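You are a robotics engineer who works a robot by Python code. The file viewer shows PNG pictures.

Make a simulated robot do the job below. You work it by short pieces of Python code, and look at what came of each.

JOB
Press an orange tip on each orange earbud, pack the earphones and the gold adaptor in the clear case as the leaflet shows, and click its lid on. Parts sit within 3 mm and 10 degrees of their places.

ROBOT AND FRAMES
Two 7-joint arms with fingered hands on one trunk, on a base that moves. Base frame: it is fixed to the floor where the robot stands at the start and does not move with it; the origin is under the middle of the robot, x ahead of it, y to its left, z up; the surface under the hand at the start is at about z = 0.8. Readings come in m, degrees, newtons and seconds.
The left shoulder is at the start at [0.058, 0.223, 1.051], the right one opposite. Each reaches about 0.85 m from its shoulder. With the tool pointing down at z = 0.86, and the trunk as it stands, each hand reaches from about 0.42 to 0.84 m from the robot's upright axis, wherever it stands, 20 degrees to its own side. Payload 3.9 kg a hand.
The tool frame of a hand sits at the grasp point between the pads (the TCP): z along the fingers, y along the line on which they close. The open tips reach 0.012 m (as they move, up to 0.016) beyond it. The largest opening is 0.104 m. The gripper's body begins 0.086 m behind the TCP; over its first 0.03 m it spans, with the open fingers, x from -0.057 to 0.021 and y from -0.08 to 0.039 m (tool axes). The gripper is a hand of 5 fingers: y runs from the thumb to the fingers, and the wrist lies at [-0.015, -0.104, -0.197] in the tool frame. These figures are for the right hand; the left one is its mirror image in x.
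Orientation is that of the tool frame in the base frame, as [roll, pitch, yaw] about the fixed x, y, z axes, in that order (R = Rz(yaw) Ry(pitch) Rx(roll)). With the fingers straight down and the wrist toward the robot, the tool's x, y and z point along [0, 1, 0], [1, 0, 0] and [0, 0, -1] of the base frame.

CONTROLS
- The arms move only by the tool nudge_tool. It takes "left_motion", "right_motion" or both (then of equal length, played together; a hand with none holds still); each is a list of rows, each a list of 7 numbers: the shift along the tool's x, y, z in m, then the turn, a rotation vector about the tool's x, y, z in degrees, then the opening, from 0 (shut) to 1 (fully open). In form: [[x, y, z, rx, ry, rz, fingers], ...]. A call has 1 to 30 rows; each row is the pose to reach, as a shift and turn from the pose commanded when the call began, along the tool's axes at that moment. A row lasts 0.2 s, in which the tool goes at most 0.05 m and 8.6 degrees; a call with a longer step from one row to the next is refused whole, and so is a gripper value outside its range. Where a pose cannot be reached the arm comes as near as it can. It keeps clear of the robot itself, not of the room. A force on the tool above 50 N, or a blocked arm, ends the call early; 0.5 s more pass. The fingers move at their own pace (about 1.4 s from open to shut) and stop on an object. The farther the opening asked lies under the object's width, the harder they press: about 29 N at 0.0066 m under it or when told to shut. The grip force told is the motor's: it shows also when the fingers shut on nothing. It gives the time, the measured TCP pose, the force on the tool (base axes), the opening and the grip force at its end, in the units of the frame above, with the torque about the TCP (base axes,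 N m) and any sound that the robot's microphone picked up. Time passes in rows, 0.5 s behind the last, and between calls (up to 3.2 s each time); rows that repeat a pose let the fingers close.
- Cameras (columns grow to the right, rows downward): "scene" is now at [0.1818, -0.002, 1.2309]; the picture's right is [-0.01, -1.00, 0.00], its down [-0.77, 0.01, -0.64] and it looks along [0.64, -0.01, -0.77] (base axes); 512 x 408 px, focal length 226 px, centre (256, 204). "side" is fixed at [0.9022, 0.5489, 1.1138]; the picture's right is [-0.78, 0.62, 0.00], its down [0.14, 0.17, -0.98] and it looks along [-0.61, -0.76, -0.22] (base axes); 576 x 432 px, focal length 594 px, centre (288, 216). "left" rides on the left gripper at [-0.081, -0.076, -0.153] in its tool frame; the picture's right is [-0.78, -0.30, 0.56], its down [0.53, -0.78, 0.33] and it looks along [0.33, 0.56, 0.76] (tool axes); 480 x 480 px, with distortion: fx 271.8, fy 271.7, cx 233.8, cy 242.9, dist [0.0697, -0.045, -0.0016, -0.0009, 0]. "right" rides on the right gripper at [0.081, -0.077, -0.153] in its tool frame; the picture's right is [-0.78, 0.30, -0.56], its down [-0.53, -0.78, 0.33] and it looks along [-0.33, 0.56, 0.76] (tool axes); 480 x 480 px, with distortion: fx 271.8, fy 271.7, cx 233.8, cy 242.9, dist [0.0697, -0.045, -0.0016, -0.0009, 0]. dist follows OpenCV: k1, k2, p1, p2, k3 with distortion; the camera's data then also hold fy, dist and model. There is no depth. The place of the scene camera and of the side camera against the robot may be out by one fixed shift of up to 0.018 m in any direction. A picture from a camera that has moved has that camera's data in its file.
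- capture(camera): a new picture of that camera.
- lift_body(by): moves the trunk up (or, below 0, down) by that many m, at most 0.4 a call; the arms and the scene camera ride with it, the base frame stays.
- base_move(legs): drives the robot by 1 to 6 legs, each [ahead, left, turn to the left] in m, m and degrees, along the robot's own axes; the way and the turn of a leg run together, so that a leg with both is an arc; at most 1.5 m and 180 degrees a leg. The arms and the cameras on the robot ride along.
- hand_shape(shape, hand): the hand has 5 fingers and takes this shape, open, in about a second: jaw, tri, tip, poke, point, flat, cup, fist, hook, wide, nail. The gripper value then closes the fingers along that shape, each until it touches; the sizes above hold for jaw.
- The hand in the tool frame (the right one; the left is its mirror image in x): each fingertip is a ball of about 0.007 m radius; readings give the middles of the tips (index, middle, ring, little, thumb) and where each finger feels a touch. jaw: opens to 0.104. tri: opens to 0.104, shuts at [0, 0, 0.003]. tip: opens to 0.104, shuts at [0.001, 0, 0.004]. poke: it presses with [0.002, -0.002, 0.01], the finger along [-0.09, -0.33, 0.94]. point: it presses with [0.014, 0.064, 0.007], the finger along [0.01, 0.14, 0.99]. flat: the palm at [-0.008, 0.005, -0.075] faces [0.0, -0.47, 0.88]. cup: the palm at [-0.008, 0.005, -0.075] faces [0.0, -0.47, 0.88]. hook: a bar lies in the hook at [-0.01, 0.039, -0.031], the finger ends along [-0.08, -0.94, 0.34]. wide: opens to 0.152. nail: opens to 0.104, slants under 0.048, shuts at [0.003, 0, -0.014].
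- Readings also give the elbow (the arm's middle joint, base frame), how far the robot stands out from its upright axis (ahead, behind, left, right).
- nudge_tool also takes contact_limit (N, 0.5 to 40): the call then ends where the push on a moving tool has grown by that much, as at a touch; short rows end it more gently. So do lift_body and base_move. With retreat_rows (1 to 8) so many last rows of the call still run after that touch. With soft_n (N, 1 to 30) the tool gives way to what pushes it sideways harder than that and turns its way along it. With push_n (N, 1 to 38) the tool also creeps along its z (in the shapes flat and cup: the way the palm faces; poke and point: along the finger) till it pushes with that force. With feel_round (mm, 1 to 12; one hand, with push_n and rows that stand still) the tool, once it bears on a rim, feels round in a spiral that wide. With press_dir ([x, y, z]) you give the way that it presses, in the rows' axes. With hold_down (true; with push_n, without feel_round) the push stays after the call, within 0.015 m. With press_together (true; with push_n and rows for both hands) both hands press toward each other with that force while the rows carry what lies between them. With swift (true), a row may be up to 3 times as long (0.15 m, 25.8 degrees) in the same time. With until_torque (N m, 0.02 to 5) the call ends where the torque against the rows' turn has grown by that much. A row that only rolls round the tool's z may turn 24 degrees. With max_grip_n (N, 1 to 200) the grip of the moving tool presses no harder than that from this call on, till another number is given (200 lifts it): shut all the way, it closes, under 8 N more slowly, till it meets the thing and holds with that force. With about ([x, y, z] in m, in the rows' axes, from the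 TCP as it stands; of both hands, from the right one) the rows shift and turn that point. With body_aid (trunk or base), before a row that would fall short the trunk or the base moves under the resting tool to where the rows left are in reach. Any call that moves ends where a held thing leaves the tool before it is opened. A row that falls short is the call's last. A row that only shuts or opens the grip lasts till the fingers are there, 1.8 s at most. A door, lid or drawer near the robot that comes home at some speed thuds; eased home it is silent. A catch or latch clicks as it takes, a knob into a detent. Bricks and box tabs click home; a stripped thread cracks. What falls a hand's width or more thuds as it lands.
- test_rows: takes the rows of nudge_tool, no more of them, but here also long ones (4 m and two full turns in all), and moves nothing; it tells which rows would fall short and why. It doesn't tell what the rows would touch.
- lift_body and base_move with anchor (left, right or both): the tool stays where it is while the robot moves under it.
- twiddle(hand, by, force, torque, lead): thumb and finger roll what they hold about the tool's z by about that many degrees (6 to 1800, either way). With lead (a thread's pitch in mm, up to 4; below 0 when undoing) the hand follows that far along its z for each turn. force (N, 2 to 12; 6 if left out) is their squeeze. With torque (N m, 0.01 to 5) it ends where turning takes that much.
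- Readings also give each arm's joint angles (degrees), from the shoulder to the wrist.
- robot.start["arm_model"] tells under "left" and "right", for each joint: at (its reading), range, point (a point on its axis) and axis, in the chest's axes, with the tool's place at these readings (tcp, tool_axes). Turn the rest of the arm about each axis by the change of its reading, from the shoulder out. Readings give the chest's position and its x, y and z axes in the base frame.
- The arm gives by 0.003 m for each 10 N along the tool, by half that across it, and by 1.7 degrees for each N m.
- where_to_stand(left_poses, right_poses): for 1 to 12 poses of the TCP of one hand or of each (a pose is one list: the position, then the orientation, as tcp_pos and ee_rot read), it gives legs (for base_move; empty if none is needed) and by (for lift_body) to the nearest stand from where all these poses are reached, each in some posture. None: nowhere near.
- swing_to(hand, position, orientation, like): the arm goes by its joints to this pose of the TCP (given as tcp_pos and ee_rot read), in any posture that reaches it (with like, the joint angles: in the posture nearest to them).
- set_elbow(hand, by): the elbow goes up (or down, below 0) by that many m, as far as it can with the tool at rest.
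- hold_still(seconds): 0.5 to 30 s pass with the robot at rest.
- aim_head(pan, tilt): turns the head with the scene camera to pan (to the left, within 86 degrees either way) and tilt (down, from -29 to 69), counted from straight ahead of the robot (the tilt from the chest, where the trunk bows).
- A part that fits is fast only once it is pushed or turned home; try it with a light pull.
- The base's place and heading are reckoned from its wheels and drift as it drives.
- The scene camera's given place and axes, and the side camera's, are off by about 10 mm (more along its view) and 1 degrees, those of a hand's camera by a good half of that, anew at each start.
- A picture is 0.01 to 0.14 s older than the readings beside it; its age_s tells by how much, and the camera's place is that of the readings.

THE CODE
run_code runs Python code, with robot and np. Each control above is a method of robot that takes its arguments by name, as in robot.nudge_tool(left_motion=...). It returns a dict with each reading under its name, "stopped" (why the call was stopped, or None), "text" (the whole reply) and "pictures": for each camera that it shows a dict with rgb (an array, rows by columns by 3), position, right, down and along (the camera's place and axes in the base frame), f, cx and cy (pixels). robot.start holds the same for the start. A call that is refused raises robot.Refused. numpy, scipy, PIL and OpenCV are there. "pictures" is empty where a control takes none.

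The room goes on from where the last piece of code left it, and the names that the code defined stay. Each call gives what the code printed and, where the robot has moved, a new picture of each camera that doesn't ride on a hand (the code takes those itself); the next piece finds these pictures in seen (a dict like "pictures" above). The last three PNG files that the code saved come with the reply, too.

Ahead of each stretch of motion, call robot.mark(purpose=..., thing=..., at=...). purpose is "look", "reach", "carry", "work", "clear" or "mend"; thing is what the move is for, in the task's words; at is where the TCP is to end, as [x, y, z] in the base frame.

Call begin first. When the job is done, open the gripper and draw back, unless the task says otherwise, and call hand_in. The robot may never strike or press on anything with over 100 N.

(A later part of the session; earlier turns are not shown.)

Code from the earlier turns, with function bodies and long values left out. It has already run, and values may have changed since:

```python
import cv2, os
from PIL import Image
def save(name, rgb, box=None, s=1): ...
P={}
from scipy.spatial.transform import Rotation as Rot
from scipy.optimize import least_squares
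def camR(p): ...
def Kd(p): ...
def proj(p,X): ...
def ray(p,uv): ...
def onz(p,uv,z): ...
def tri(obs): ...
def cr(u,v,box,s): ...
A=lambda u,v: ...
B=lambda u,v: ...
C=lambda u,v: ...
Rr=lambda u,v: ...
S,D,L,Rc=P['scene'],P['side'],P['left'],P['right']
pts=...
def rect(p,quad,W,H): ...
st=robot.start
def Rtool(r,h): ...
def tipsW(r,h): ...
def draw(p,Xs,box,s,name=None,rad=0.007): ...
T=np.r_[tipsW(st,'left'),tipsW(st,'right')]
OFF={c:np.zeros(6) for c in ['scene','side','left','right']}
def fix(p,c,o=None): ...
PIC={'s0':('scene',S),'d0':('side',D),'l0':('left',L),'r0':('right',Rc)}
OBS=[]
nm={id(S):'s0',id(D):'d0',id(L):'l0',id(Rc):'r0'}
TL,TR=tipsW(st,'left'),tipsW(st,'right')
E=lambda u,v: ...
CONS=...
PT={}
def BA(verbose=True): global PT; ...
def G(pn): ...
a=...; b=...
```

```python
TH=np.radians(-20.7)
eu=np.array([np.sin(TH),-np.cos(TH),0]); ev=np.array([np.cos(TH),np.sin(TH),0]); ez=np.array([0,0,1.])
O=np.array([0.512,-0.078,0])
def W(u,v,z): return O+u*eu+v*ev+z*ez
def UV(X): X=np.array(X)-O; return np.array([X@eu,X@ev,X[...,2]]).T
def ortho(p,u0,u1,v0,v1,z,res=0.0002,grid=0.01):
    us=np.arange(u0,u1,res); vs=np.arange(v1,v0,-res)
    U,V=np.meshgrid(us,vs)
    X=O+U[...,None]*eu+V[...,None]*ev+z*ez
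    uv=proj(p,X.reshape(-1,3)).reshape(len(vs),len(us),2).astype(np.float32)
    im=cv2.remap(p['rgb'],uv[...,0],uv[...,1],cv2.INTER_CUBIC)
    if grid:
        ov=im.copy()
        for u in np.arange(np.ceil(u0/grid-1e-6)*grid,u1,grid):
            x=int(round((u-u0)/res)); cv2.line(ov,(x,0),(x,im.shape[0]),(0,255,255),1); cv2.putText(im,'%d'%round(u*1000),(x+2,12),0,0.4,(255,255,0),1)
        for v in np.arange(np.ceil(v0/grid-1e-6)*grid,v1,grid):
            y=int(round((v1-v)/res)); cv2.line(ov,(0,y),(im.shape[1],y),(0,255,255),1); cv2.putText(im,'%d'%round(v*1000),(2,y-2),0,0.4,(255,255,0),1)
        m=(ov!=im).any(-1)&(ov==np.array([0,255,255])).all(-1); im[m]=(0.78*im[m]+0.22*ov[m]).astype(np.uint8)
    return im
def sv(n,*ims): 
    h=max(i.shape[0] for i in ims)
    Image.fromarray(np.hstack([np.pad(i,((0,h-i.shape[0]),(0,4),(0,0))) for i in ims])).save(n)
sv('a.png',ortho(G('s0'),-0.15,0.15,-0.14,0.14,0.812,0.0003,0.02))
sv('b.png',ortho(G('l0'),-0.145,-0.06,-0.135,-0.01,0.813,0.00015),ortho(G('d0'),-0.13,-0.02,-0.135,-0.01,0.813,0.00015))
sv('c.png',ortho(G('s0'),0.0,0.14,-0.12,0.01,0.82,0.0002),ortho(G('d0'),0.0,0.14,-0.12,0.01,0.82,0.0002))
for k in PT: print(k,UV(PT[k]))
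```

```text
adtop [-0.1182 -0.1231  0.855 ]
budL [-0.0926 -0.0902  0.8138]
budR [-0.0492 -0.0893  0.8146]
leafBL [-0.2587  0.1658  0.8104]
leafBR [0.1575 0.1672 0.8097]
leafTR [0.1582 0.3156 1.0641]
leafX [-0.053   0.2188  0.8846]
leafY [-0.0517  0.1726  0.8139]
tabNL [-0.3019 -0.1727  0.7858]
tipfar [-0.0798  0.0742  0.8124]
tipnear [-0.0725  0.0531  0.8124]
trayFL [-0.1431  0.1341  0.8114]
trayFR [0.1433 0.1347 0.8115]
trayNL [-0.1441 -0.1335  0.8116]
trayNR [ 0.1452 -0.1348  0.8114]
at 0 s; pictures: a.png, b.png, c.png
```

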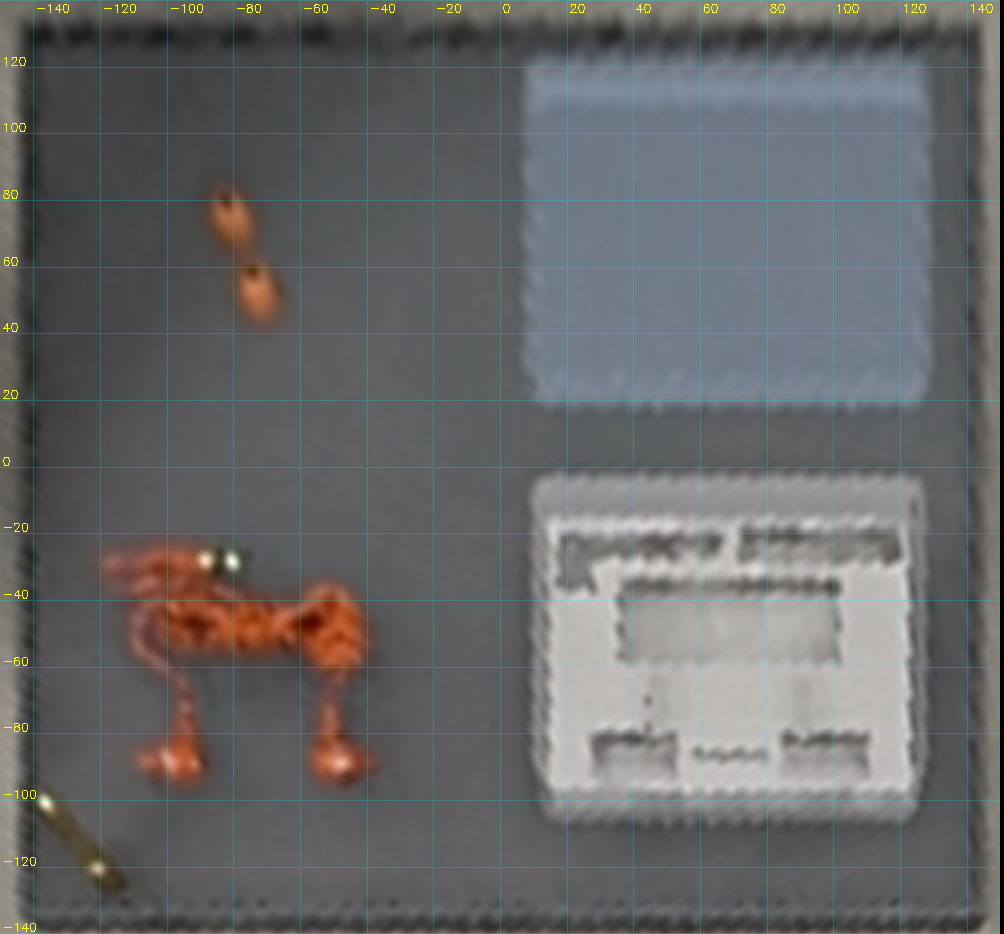

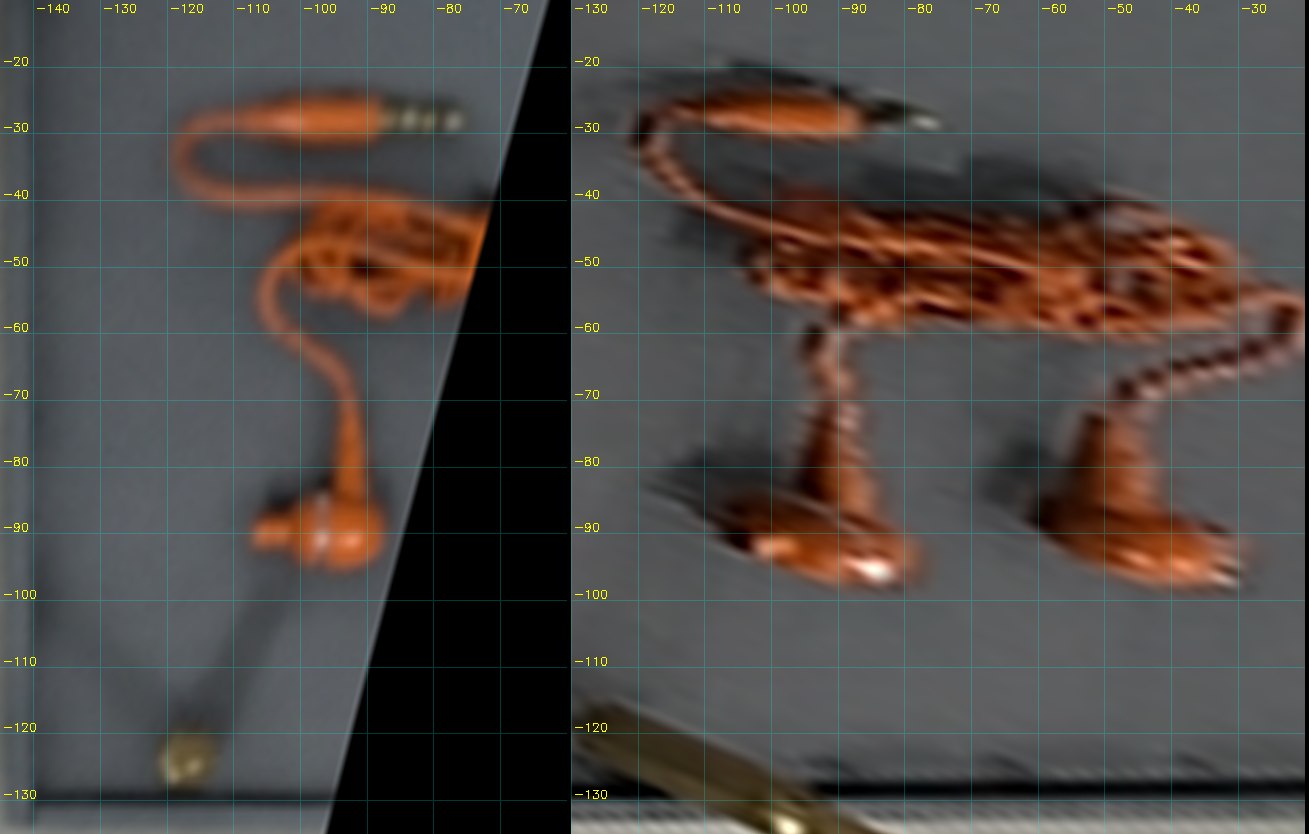

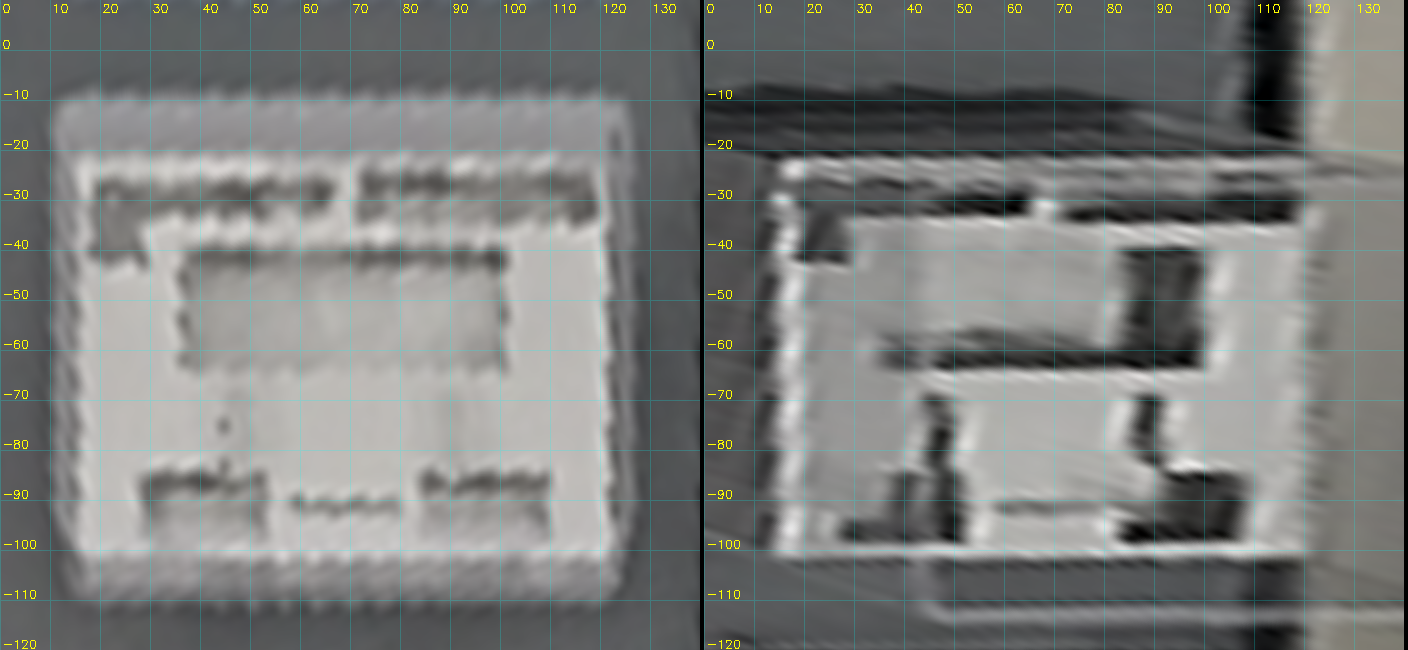

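```python
AM=st['arm_model']
def rod(a,t):
    K=np.array([[0,-a[2],a[1]],[a[2],0,-a[0]],[-a[1],a[0],0]]); return np.eye(3)+np.sin(t)*K+(1-np.cos(t))*K@K
def fk(h,q,chest):
    m=AM[h]; R=np.eye(3); t=np.zeros(3); Ps=[];As=[]
    for i in range(7):
        a=np.array(m['axis'][i]); a=a/np.linalg.norm(a); p=np.array(m['point'][i])
        Ps.append(R@p+t); As.append(R@a)
        Ri=rod(a,np.radians(q[i]-m['at'][i])); t=R@(p-Ri@p)+t; R=R@Ri
    cp,cR=chest
    return cp+cR@(R@np.array(m['tcp'])+t), cR@R@np.array(m['tool_axes']).T, cp+np.array(Ps)@cR.T, np.array(As)@cR.T
def chest_of(r): return np.array(r['chest position']),np.array(r['chest axes']).T
def ik(h,p,R,chest,q0,it=80):
    q=np.array(q0,float); rg=np.array(AM[h]['range'])
    for k in range(it):
        pp,RR,Ps,As=fk(h,q,chest)
        e=np.r_[p-pp,0.2*Rot.from_matrix(R@RR.T).as_rotvec()]
        J=np.vstack([np.cross(As,pp-Ps).T,0.2*As.T])
        mid=rg.mean(1); hw=(rg[:,1]-rg[:,0])/2; s=(q-mid)/hw
        Ji=J.T@np.linalg.inv(J@J.T+1e-4*np.eye(6))
        dq=Ji@e+(np.eye(7)-Ji@J)@(-0.15*s**5)*(k<it-15)
        n=np.abs(dq).max(); dq*=min(1,0.3/max(n,1e-9))
        q=np.clip(q+np.degrees(dq),rg[:,0],rg[:,1])
    pp,RR,Ps,As=fk(h,q,chest)
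    return q,np.linalg.norm(p-pp),np.degrees(np.linalg.norm(Rot.from_matrix(R@RR.T).as_rotvec())),np.minimum(q-rg[:,0],rg[:,1]-q).min(),Ps
def rv(a,deg): return Rot.from_rotvec(np.array(a)/np.linalg.norm(a)*np.radians(deg)).as_matrix()
R0=np.array([-eu,ev,-ez]).T   # tool down, pinch along the tray's far direction
def ori(yaw=0,tilt=0,lean=0):
    # yaw about z (left +); then tilt about ev (+: fingers point to the left); lean about eu (+: fingers point away)
    return rv(eu,lean)@rv(ev,tilt)@rv(ez,yaw)@R0
print(ori(0,45)[:,2]@eu, ori(0,0,30)[:,2]@ev, fk('left',st['left_joint angles'],chest_of(st))[0])
tests=[('right','budL grasp',W(-0.09,-0.09,0.815),ori(-28)),
('right','budL up',W(-0.08,-0.07,0.85),ori(-28,45)),
('left','tip grasp',W(-0.073,0.053,0.815),ori(0)),
('left','tip press',W(-0.09,-0.07,0.86),ori(0,-45)),
('left','budR grasp',W(-0.055,-0.09,0.815),ori(28)),
('left','budR up',W(-0.06,-0.07,0.85),ori(28,-45)),
('right','tip grasp',W(-0.08,0.074,0.815),ori(0)),
('right','tip press',W(-0.05,-0.07,0.86),ori(0,45)),
('right','hank case',W(0.07,-0.05,0.83),ori(0)),
('left','hank case',W(0.07,-0.05,0.83),ori(0)),
('right','bud case +90',W(0.095,-0.09,0.83),ori(90)),
('right','bud case -90',W(0.095,-0.09,0.83),ori(-90)),
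('left','bud case -90',W(0.04,-0.09,0.83),ori(-90)),
('right','lid',W(0.067,0.068,0.82),ori(0)),
('right','lid on',W(0.067,-0.06,0.86),ori(0))]
def chest_at(dx,dy,th,dz=0):
    cp,cR=chest_of(st); Rz=rv(ez,th); return Rz@cp+np.array([dx,dy,dz]),Rz@cR
for stand in [(0,0,0),(-0.06,0.03,-10),(-0.06,0.13,-20),(-0.12,0.15,-20)]:
    print(stand)
    for h,n,p,R in tests:
        q,e,a,mg,Ps=ik(h,p,R,chest_at(*stand),st[h+'_joint angles'])
        print('  ',h,n,np.round(q),round(e,4),round(a,1),'margin',round(mg),'elbow',np.round(Ps[3],2))
```

```text
-0.7071067811865475 0.5 [0.5364 0.1594 1.0393]
(0, 0, 0)
   right budL grasp [ 117.   -6. -114.   94.  -95.   94.  -35.] 0.0 0.0 margin 17 elbow [ 0.37 -0.17  1.14]
   right budL up [ 103.   26. -101.  124. -133.   79.  -13.] 0.0 0.0 margin 20 elbow [ 0.36 -0.35  1.07]
   left tip grasp [ 84.  16. -75.  88.  47. -74.  50.] 0.0 0.0 margin 39 elbow [0.37 0.29 0.97]
   left tip press [ 52.  38. -39. 113.  71. -62.  47.] 0.0 0.0 margin 31 elbow [0.25 0.41 0.86]
   left budR grasp [ 103.   17. -101.  118.   54.  -92.  111.] 0.0 0.0 margin 23 elbow [0.38 0.3  1.07]
   left budR up [ 66.  36. -57. 116.  61. -73.  89.] 0.0 0.0 margin 28 elbow [0.3  0.4  0.91]
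   right tip grasp [ 107.   12. -107.   83. -119.   78.  -82.] 0.0 0.0 margin 35 elbow [ 0.38 -0.27  1.09]
   right tip press [  82.   39.  -86.  134. -158.   77.  -45.] 0.0 0.0 margin 6 elbow [ 0.31 -0.41  0.97]
   right hank case [ 114.   35. -111.  130. -122.   90.  -61.] 0.0 0.0 margin 14 elbow [ 0.33 -0.39  1.12]
   left hank case [ 97.   4. -92. 105.  51. -83.  83.] 0.0 0.0 margin 27 elbow [0.39 0.23 1.04]
   right bud case +90 [  88.   62.  -81.  128.  -92.   55. -172.] 0.0089 13.2 margin 0 elbow [ 0.23 -0.5   1.02]
   right bud case -90 [ 122.   16. -120.  107.  -67.   99.   11.] 0.0 0.0 margin 16 elbow [ 0.36 -0.3   1.16]
   left bud case -90 [ 82.  15. -72.  94.  95. -74. -37.] 0.0 0.0 margin 38 elbow [0.37 0.29 0.96]
   right lid [ 105.   39. -103.  109. -126.   81.  -83.] 0.0 0.0 margin 34 elbow [ 0.33 -0.41  1.07]
   right lid on [ 120.   33. -110.  131. -115.   90.  -61.] 0.0 0.0 margin 13 elbow [ 0.33 -0.39  1.14]
(-0.06, 0.03, -10)
   right budL grasp [ 111.  -13. -110.   76. -104.   93.  -53.] 0.0 0.0 margin 10 elbow [ 0.28 -0.16  1.1 ]
   right budL up [ 100.   19.  -96.  106. -130.   68.  -31.] 0.0 0.0 margin 34 elbow [ 0.26 -0.34  1.05]
   left tip grasp [ 82.  21. -70.  80.  46. -74.  46.] 0.0 0.0 margin 41 elbow [0.35 0.28 0.96]
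   left tip press [ 50.  41. -33. 108.  71. -61.  46.] 0.0 0.0 margin 36 elbow [0.25 0.41 0.87]
   left budR grasp [100.  25. -98. 112.  52. -93. 106.] 0.0 0.0 margin 22 elbow [0.36 0.31 1.05]
   left budR up [ 64.  40. -51. 111.  61. -72.  87.] 0.0 0.0 margin 33 elbow [0.29 0.4  0.91]
   right tip grasp [ 102.   -5. -104.   53. -116.   69. -102.] 0.0 0.0 margin 18 elbow [ 0.29 -0.21  1.06]
   right tip press [  80.   30.  -80.  116. -151.   63.  -62.] 0.0 0.0 margin 13 elbow [ 0.21 -0.39  0.96]
   right hank case [ 110.   26. -106.  111. -123.   81.  -79.] 0.0 0.0 margin 33 elbow [ 0.23 -0.38  1.1 ]
   left hank case [ 94.  11. -88.  98.  49. -83.  78.] 0.0 0.0 margin 32 elbow [0.36 0.23 1.02]
   right bud case +90 [  78.   42.  -66.  104.  -90.   69. -172.] 0.0205 30.4 margin 0 elbow [ 0.16 -0.44  0.96]
   right bud case -90 [ 119.    5. -120.   86.  -72.  101.   -8.] 0.0 0.0 margin 14 elbow [ 0.27 -0.26  1.15]
   left bud case -90 [ 82.  20. -68.  87.  95. -75. -40.] 0.0 0.0 margin 40 elbow [0.35 0.28 0.96]
   right lid [ 104.   23. -103.   84. -122.   70.  -98.] 0.0 0.0 margin 42 elbow [ 0.25 -0.36  1.07]
   right lid on [ 114.   26. -105.  113. -118.   82.  -79.] 0.0 0.0 margin 31 elbow [ 0.23 -0.37  1.12]
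(-0.06, 0.13, -20)
   right budL grasp [ 111.   -8. -110.   81. -109.   88.  -60.] 0.0 0.0 margin 15 elbow [ 0.24 -0.15  1.11]
   right budL up [  94.   22.  -90.  102. -127.   63.  -50.] 0.0 0.0 margin 37 elbow [ 0.17 -0.3   1.02]
   left tip grasp [ 84.  20. -71.  77.  43. -76.  54.] 0.0 0.0 margin 39 elbow [0.39 0.3  0.97]
   left tip press [ 49.  41. -35. 113.  58. -61.  62.] 0.0 0.0 margin 31 elbow [0.31 0.45 0.86]
   left budR grasp [ 103.   20. -101.  105.   57.  -94.  114.] 0.0 0.0 margin 21 elbow [0.4  0.3  1.07]
   left budR up [ 64.  38. -51. 112.  52. -76.  99.] 0.0 0.0 margin 32 elbow [0.35 0.42 0.9 ]
   right tip grasp [ 100.   -7. -102.   46. -114.   62. -116.] 0.0 0.0 margin 16 elbow [ 0.24 -0.15  1.05]
   right tip press [  75.   31.  -71.  109. -139.   54.  -84.] 0.0 0.0 margin 25 elbow [ 0.12 -0.33  0.94]
   right hank case [ 105.   29. -101.  104. -125.   73.  -96.] 0.0 0.0 margin 39 elbow [ 0.15 -0.33  1.08]
   left hank case [ 95.   7. -88.  88.  49. -85.  82.] 0.0 0.0 margin 30 elbow [0.39 0.23 1.02]
   right bud case +90 [  74.   31.  -53.   87.  -89.   83. -172.] 0.0337 50.2 margin 0 elbow [ 0.12 -0.34  0.94]
   right bud case -90 [ 117.    6. -120.   82.  -81.  101.  -21.] 0.0 0.0 margin 14 elbow [ 0.21 -0.22  1.14]
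   left bud case -90 [ 82.  18. -67.  82.  90. -73. -33.] 0.0 0.0 margin 41 elbow [0.39 0.29 0.96]
   right lid [ 103.   19. -101.   72. -118.   61. -115.] 0.0 0.0 margin 42 elbow [ 0.19 -0.29  1.06]
   right lid on [ 109.   29. -101.  106. -121.   76.  -96.] 0.0 0.0 margin 38 elbow [ 0.14 -0.33  1.1 ]
(-0.12, 0.15, -20)
   right budL grasp [ 106.  -10. -107.   65. -112.   85.  -73.] 0.0 0.0 margin 13 elbow [ 0.18 -0.12  1.08]
   right budL up [  94.   18.  -89.   87. -121.   57.  -61.] 0.0 0.0 margin 41 elbow [ 0.13 -0.27  1.02]
   left tip grasp [ 85.  10. -66.  54.  42. -69.  41.] 0.0 0.0 margin 33 elbow [0.32 0.27 0.98]
   left tip press [ 56.  35. -36.  97.  61. -59.  53.] 0.0 0.0 margin 47 elbow [0.27 0.44 0.87]
   left budR grasp [ 97.  18. -94.  91.  51. -93. 101.] 0.0 0.0 margin 22 elbow [0.34 0.31 1.04]
   left budR up [ 68.  32. -50.  97.  54. -73.  90.] 0.0 0.0 margin 42 elbow [0.3  0.41 0.91]
   right tip grasp [  95.  -23.  -96.    2. -107.   53. -144.] 0.0394 2.4 margin 0 elbow [ 0.18 -0.04  1.02]
   right tip press [  81.   28.  -76.   94. -130.   45.  -91.] 0.0 0.0 margin 34 elbow [ 0.08 -0.3   0.96]
   right hank case [ 104.   24. -101.   89. -121.   67. -106.] 0.0 0.0 margin 43 elbow [ 0.11 -0.29  1.07]
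   left hank case [ 91.   3. -82.  72.  45. -80.  69.] 0.0 0.0 margin 26 elbow [0.32 0.23 1.01]
   right bud case +90 [  80.   22.  -54.   64.  -89.   85. -172.] 0.0418 62.3 margin 0 elbow [ 0.1  -0.28  0.96]
   right bud case -90 [ 112.    1. -118.   62.  -87.  103.  -34.] 0.0 0.0 margin 12 elbow [ 0.17 -0.18  1.11]
   left bud case -90 [ 84.  11. -65.  62.  92. -75. -46.] 0.0 0.0 margin 34 elbow [0.32 0.27 0.97]
   right lid [ 100.    8. -100.   47. -110.   56. -131.] 0.0 0.0 margin 31 elbow [ 0.16 -0.22  1.05]
   right lid on [ 108.   25. -100.   91. -118.   70. -106.] 0.0 0.0 margin 45 elbow [ 0.1  -0.3   1.09]
at 0 s; pictures: none, as the robot has not moved
```

```python
robot.mark(purpose='reach',thing='left orange earbud',at=[float(x) for x in W(-0.09,-0.09,0.815)])
r=robot.hand_shape(shape='tip',hand='right')
robot.mark(purpose='reach',thing='orange tip',at=[float(x) for x in W(-0.073,0.053,0.815)])
r=robot.hand_shape(shape='tip',hand='left')
print(r['text'])
CNT=[0]
def snap(cams=('scene','side','left','right')):
    CNT[0]+=1; out={}
    for c in cams:
        rr=robot.capture(camera=c); p=rr['pictures'][c]
        pn={'scene':'s','side':'d','left':'l','right':'r'}[c]+str(CNT[0]); PIC[pn]=(c,p); out[c]=G(pn)
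    print('snap',CNT[0]); return out
Q=snap()
T=np.r_[tipsW(r,'left'),tipsW(r,'right')]
draw(Q['side'],T,(110,0,400,200),4,'b.png')
sv('c.png',draw(Q['left'],T,(60,150,300,410),3),draw(Q['right'],T,(170,175,410,435),3))
```

```text
clock: 1.8
left_tcp_pos: [0.5368, 0.1592, 1.0389]
left_ee_rot: [-179.8, -0.2, 90.2]
left_wrist_force: [-0.6, 0.3, 0.0]
left_wrist_torque: [0.03, 0.01, -0.01]
left_grip_width: 0.1033
left_grasp_force: 0.0
left_shape: tip
left_fingertips: [[-0.0007, 0.0581, 0.0032], [0.0088, -0.0037, -0.0421], [0.0252, -0.0079, -0.0502], [0.0362, -0.009, -0.055], [0.0005, -0.0588, 0.0016]]
left_joint angles: [91.9, 29.9, -42.4, 104.0, 54.7, -115.3, 49.5]
left_elbow: [0.3483, 0.3743, 1.0245]
right_tcp_pos: [0.4439, -0.2906, 1.0751]
right_ee_rot: [-179.9, -0.1, 90.1]
right_wrist_force: [0.1, 1.1, -0.3]
right_wrist_torque: [0.03, -0.02, 0.03]
right_grip_width: 0.1042
right_grasp_force: 0.2
right_shape: tip
right_fingertips: [[-0.0005, 0.0577, 0.0014], [-0.0096, -0.0036, -0.0469], [-0.0252, -0.0069, -0.055], [-0.0353, -0.0081, -0.0619], [0.0005, -0.0604, 0.002]]
right_joint angles: [95.0, 56.5, -35.2, 116.2, -102.7, 115.0, -133.8]
right_elbow: [0.2472, -0.4928, 1.0526]
trunk travel left (down, up): [-0.175, 0.216]
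robot x, y, heading: [-0.0, 0.0014, -0.2]
stands out: [0.604, 0.424, 0.452, 0.571]
chest position: [0.0218, -0.0001, 1.0565]
chest axes: [[0.9857, 0.0001, -0.1685], [0.0, 1.0, 0.0007], [0.1685, -0.0007, 0.9857]]
head pan, tilt: [-0.6, 40.6]
snap 1
at 2 s; pictures: scene, side, b.png, c.png
```

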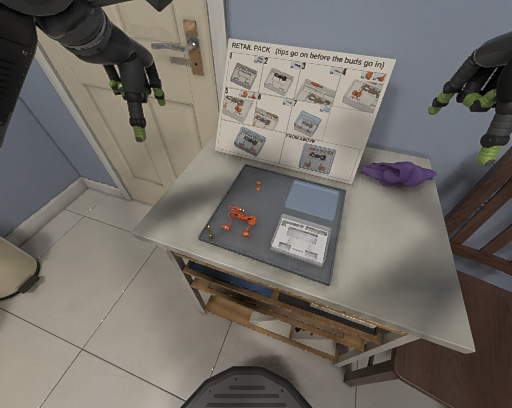

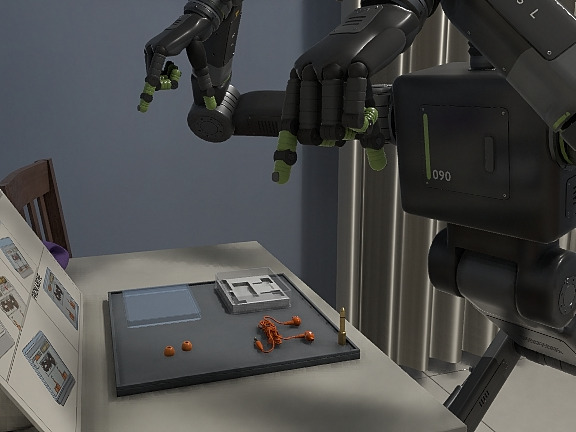

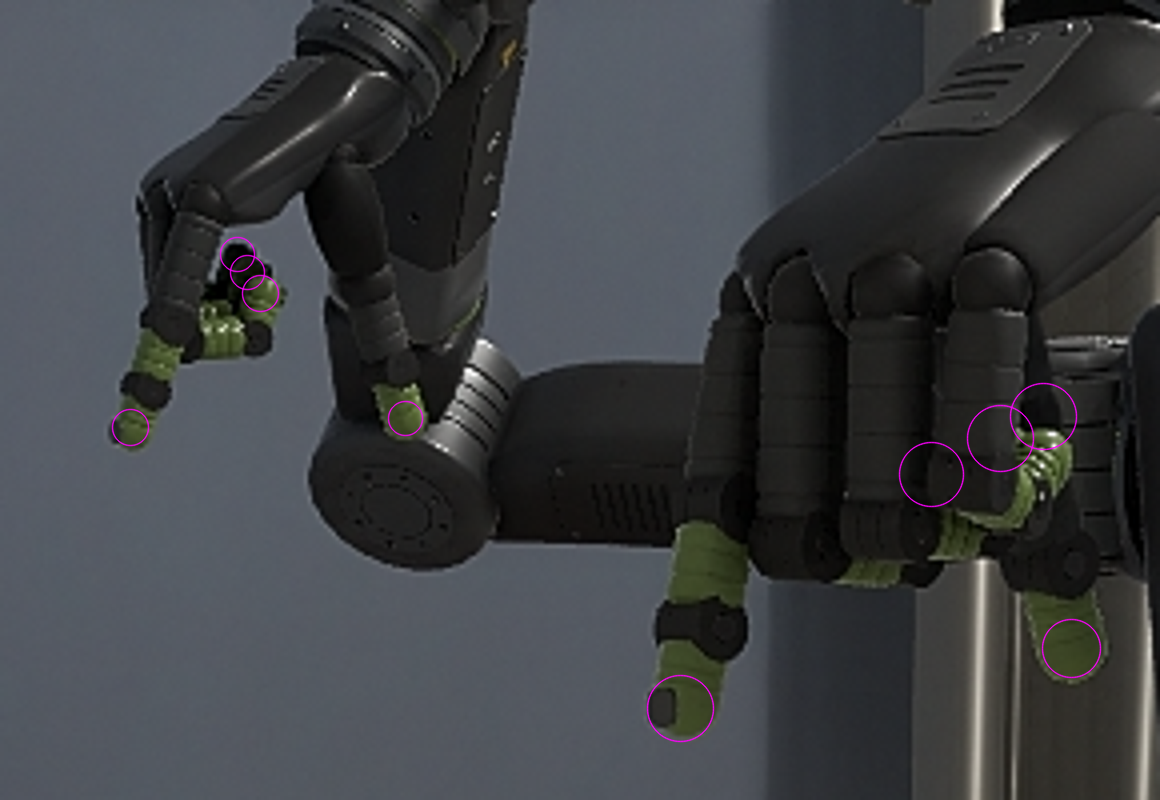

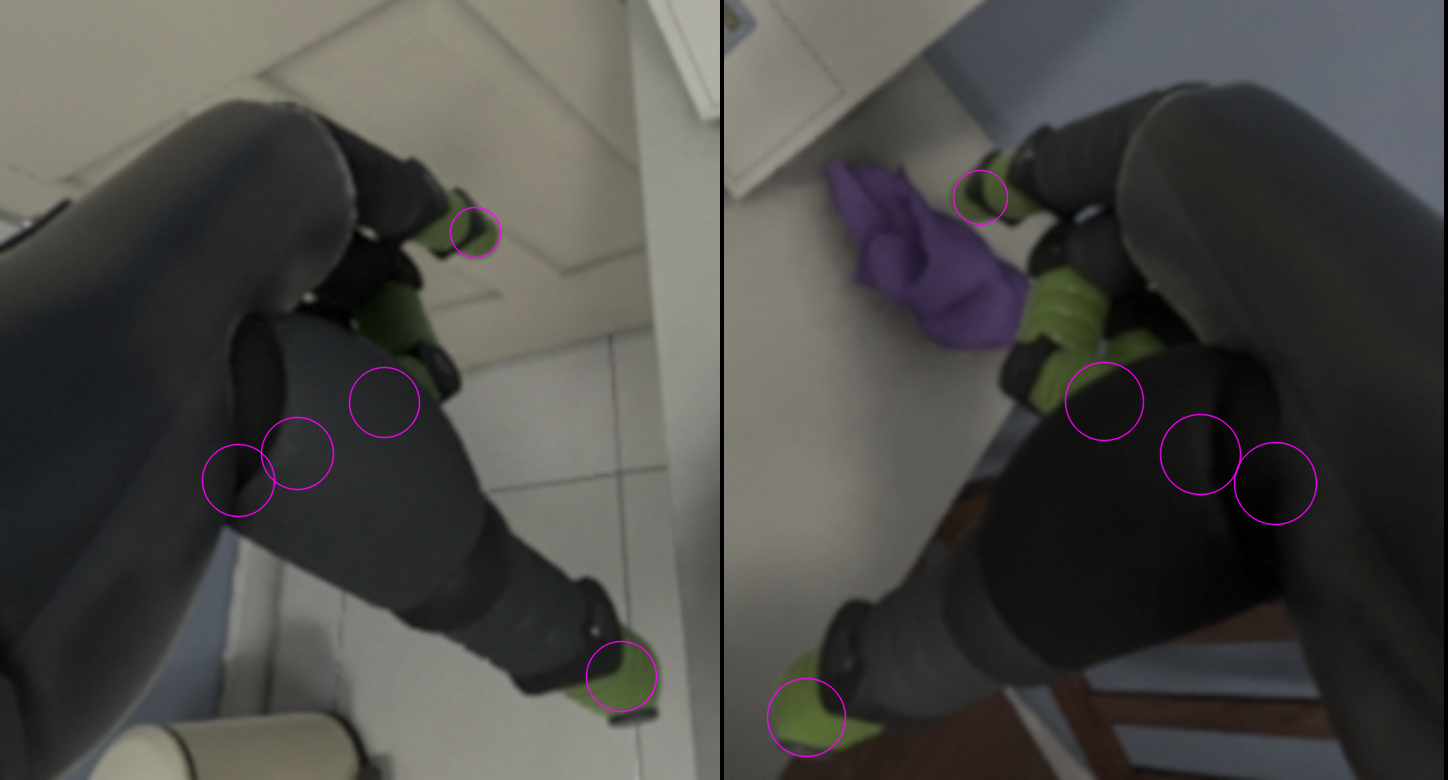

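```python
from scipy.spatial.transform import Slerp
LAST=[r]
GRIP={'left':1.0,'right':1.0}
def pose(h,r=None):
    r=r or LAST[0]; return np.array(r[h+'_tcp_pos']),Rtool(r,h)
def path(h,wps,n=None,step=0.035,astep=7.0,ease=True):
    # wps: list of (p,R,grip); returns dense description
    p0,Rq=pose(h); K=[(p0,Rq,GRIP[h])]+[(np.array(p),R,g) for p,R,g in wps]
    seg=[max(np.linalg.norm(b[0]-a[0])/step,np.degrees(Rot.from_matrix(a[1].T@b[1]).magnitude())/astep,0.05) for a,b in zip(K,K[1:])]
    s=np.r_[0,np.cumsum(seg)]
    need=int(np.ceil(s[-1]*(1.15 if ease else 1)))+(1 if ease else 0)
    if n is None: return need
    t=np.arange(1,n+1)/n
    if ease: t=0.6*t+0.4*(3*t*t-2*t**3)
    t=np.minimum(t*s[-1],s[-1])
    sl=Slerp(s,Rot.from_matrix([k[1] for k in K])); rows=[]
    for x in t:
        p=np.array([np.interp(x,s,[k[0][i] for k in K]) for i in range(3)]); R=sl(x).as_matrix(); g=np.interp(x,s,[k[2] for k in K])
        rows.append([*(Rq.T@(p-p0)),*np.degrees(Rot.from_matrix(Rq.T@R).as_rotvec()),float(np.clip(g,0,1))])
    return [[float(v) for v in x] for x in rows]
def rep(r,hs=('left','right')):
    print('stopped:',r['stopped'],'| clock',r['clock'],'|',{k:v for k,v in r.items() if k not in st and k!='pictures'})
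    for h in hs:
        print(h,'uvz',UV(r[h+'_tcp_pos'])*1000,'rot',r[h+'_ee_rot'],'F',r[h+'_wrist_force'],'T',r[h+'_wrist_torque'],'w',r[h+'_grip_width'],'gf',r[h+'_grasp_force'],'idx',r[h+'_fingertips'][0],'th',r[h+'_fingertips'][4],'q',r[h+'_joint angles'])
def mv(left=None,right=None,n=None,test=False,hold=0,step=0.035,astep=7.0,ease=True,quiet=False,**kw):
    hs={h:w for h,w in (('left',left),('right',right)) if w}
    n=n or max(path(h,w,None,step,astep,ease) for h,w in hs.items())
    a={}
    for h,w in hs.items():
        rows=path(h,w,n,step,astep,ease); a[h+'_motion']=rows+[rows[-1]]*hold
    if test:
        t=robot.test_rows(**a); print(n,t['text']); return t
    r=robot.nudge_tool(**a,**kw); LAST[0]=r
    for h,w in hs.items(): GRIP[h]=w[-1][2]
    if not quiet: rep(r,list(hs))
    return r
def mark(purpose,thing,at): robot.mark(purpose=purpose,thing=thing,at=[float(x) for x in at])
gw=lambda w: w/0.104
tp=W(-0.0725,0.0531,0.819)
Lw=[(W(-0.12,0.03,0.95),ori(-22),gw(0.055)),(tp+[0,0,0.05],ori(-35),gw(0.024))]
Rw=[(W(0.10,-0.085,0.93),ori(-15,10),gw(0.024))]
t=mv(Lw,Rw,test=True)
```

```text
12 every row is in reach
left fingertips at the last pose, as now bent (base frame): [[0.619, -0.078, 0.868], [0.591, -0.022, 0.912], [0.602, -0.009, 0.92], [0.611, -0.002, 0.926], [0.553, 0.019, 0.868]]
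right fingertips at the last pose, as now bent (base frame): [[0.444, -0.174, 0.927], [0.386, -0.153, 0.976], [0.373, -0.165, 0.981], [0.366, -0.175, 0.987], [0.348, -0.106, 0.932]]
at 2 s; pictures: scene, side
```

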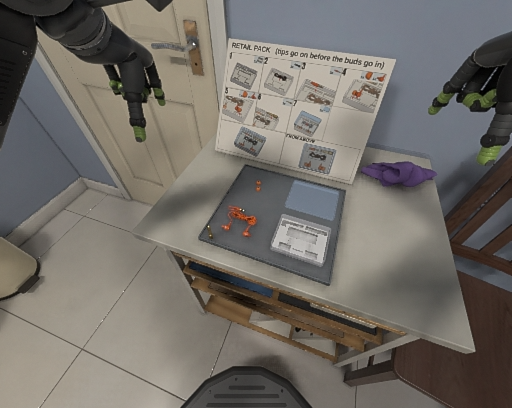

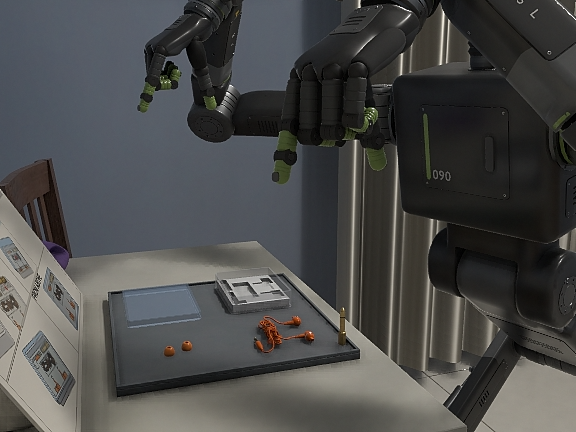

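```python
mark('reach','orange tip',tp)
r=mv(Lw,Rw)
Q=snap()
save('a.png',Q['left']['rgb'],s=2); save('b.png',Q['right']['rgb'],s=2)
print(r['chest position'],r['robot x, y, heading'])
```

```text
stopped: None | clock 5.5 | {"left joints allow a turn about the tool's z of": [70.0, -140.0], "right joints allow a turn about the tool's z of": [260.0, -90.0]}
left uvz [-70.861   52.8652 871.1   ] rot [179.9, 0.1, 34.0] F [0.3, 0.5, -0.1] T [-0.01, 0.0, 0.0] w 0.0247 gf 0.1 idx [-0.0002, 0.0184, 0.0037] th [-0.0003, -0.0204, 0.0031] q [83.0, 15.5, -60.1, 80.6, 68.1, -74.0, 0.8]
right uvz [ 99.7365 -85.9973 930.2   ] rot [-177.4, -9.7, 54.0] F [-0.8, 0.2, -0.2] T [0.0, 0.01, -0.02] w 0.0223 gf 0.1 idx [-0.0001, 0.0177, 0.0042] th [0.0007, -0.0194, 0.0022] q [119.2, 41.5, -90.9, 138.2, -103.1, 103.8, -48.0]
snap 2
[0.0206, -0.0014, 1.0562] [-0.0, 0.0014, -0.2]
at 5 s; pictures: scene, side, a.png, b.png
```

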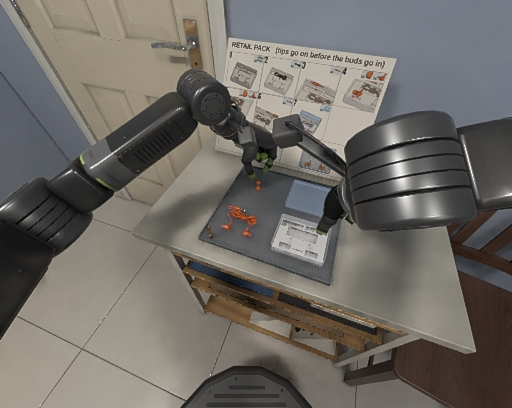

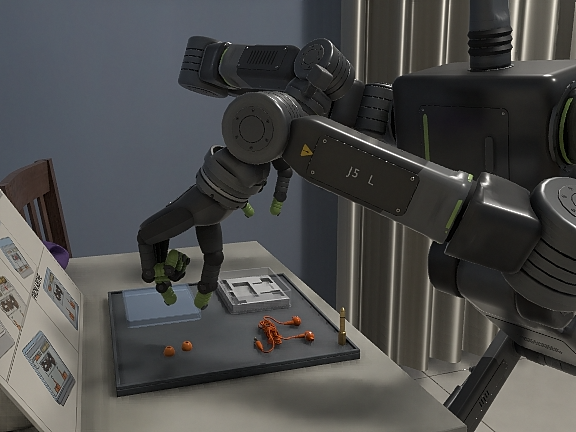

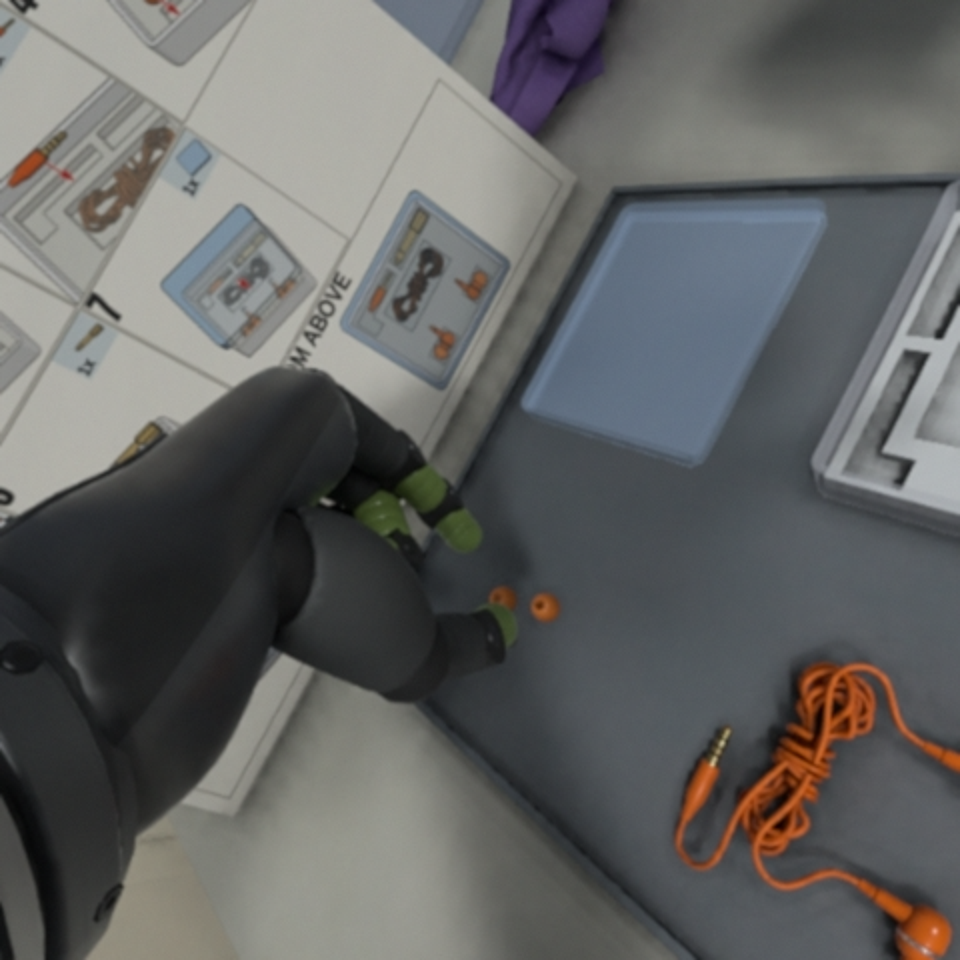

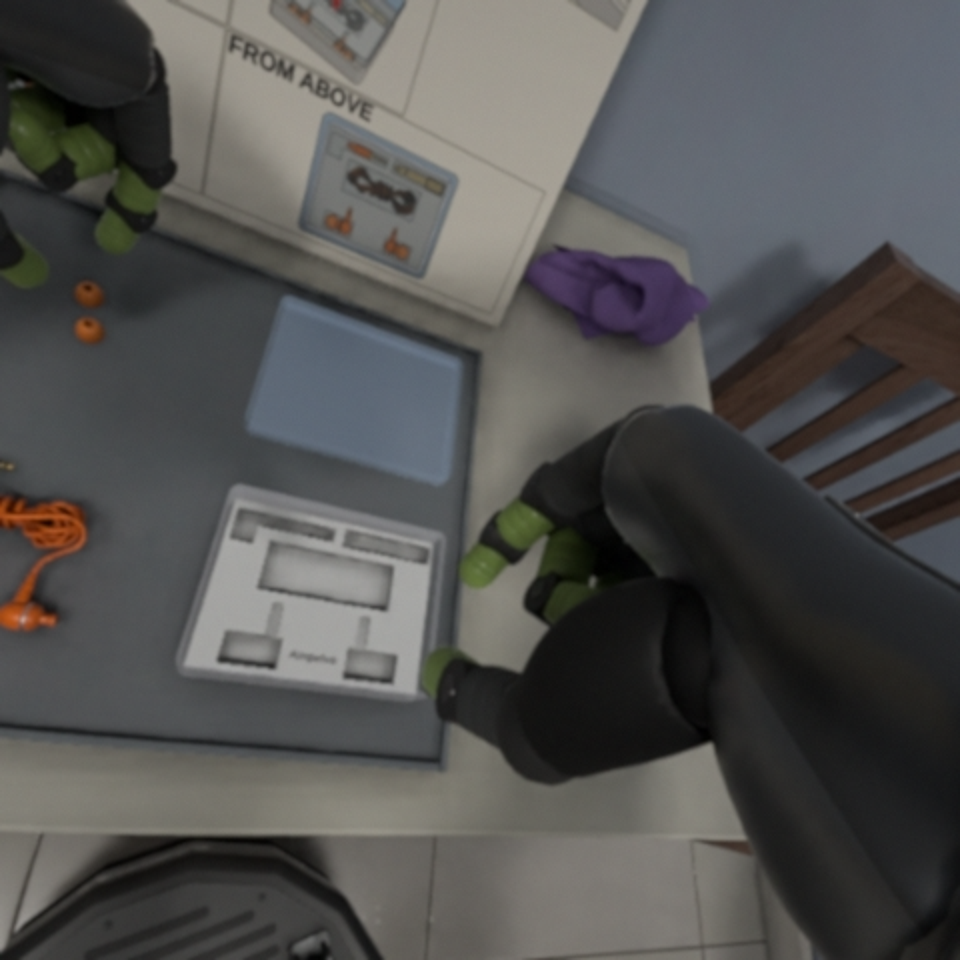

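```python
def crop(p,box,s,gam=1.0):
    im=np.array(Image.fromarray(p['rgb']).crop(box).resize((int((box[2]-box[0])*s),int((box[3]-box[1])*s)),Image.BICUBIC))
    if gam!=1: im=(255*(im/255.)**gam).astype(np.uint8)
    return im
def around(p,X,half,s,marks=None,rad=None,gam=0.8):
    uv=proj(p,X)[0]; x0,y0=int(round(uv[0]))-half,int(round(uv[1]))-half
    im=crop(p,(x0,y0,x0+2*half,y0+2*half),s,gam)
    cv2.putText(im,'%d,%d x%g'%(x0,y0,s),(2,12),0,0.45,(255,255,0),1)
    for i,M in enumerate(np.atleast_2d(X if marks is None else marks)):
        c=(proj(p,M)[0]+0.5-[x0,y0])*s-0.5; z=(M-p['position'])@p['along']
        if rad: cv2.circle(im,(int(round(c[0])),int(round(c[1]))),int(rad*p['f']/z*s),(255,0,255),1,cv2.LINE_AA)
        else: cv2.drawMarker(im,(int(round(c[0])),int(round(c[1]))),(0,255,255),cv2.MARKER_CROSS,7,1)
    return im
def grid(n,ims,cols):
    h=max(i.shape[0] for i in ims); w=max(i.shape[1] for i in ims)
    ims=[np.pad(i,((0,h-i.shape[0]),(0,w-i.shape[1]),(0,0))) for i in ims]
    while len(ims)%cols: ims.append(np.zeros_like(ims[0]))
    Image.fromarray(np.vstack([np.hstack(ims[i:i+cols]) for i in range(0,len(ims),cols)])).save(n)
def see(pn,X,m=3):
    p=G(pn); uv=proj(p,X)[0]; H,Wd=p['rgb'].shape[:2]
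    return (X-p['position'])@p['along']>0 and m<uv[0]<Wd-m and m<uv[1]<H-m
r2=r
tm=(PT['tipfar']+PT['tipnear'])/2
grid('a.png',[around(G(pn),tm,25,8,[PT['tipfar'],PT['tipnear']]) for pn in ['l2','r2','d2','s2','l0','r0']],3)
T=np.r_[tipsW(r,'left')[[0,4]],tipsW(r,'right')[[0,4]]]
grid('b.png',[around(G(pn),T[i:i+2].mean(0),50,5,T[i:i+2],0.007) for pn,i in [('l2',0),('r2',0),('d2',0),('r2',2),('d2',2),('s2',0)]],3)
ims=[]
for pn in ['l2','r2']:
    for k in ['trayFR','trayNR','leafBR','leafY','budL','budR']:
        if see(pn,PT[k]): im=around(G(pn),PT[k],15,10); cv2.putText(im,pn+k,(2,290),0,0.5,(255,255,0),1); ims.append(im)
grid('c.png',ims,4)
```

```text
at 5 s; pictures: a.png, b.png, c.png
```

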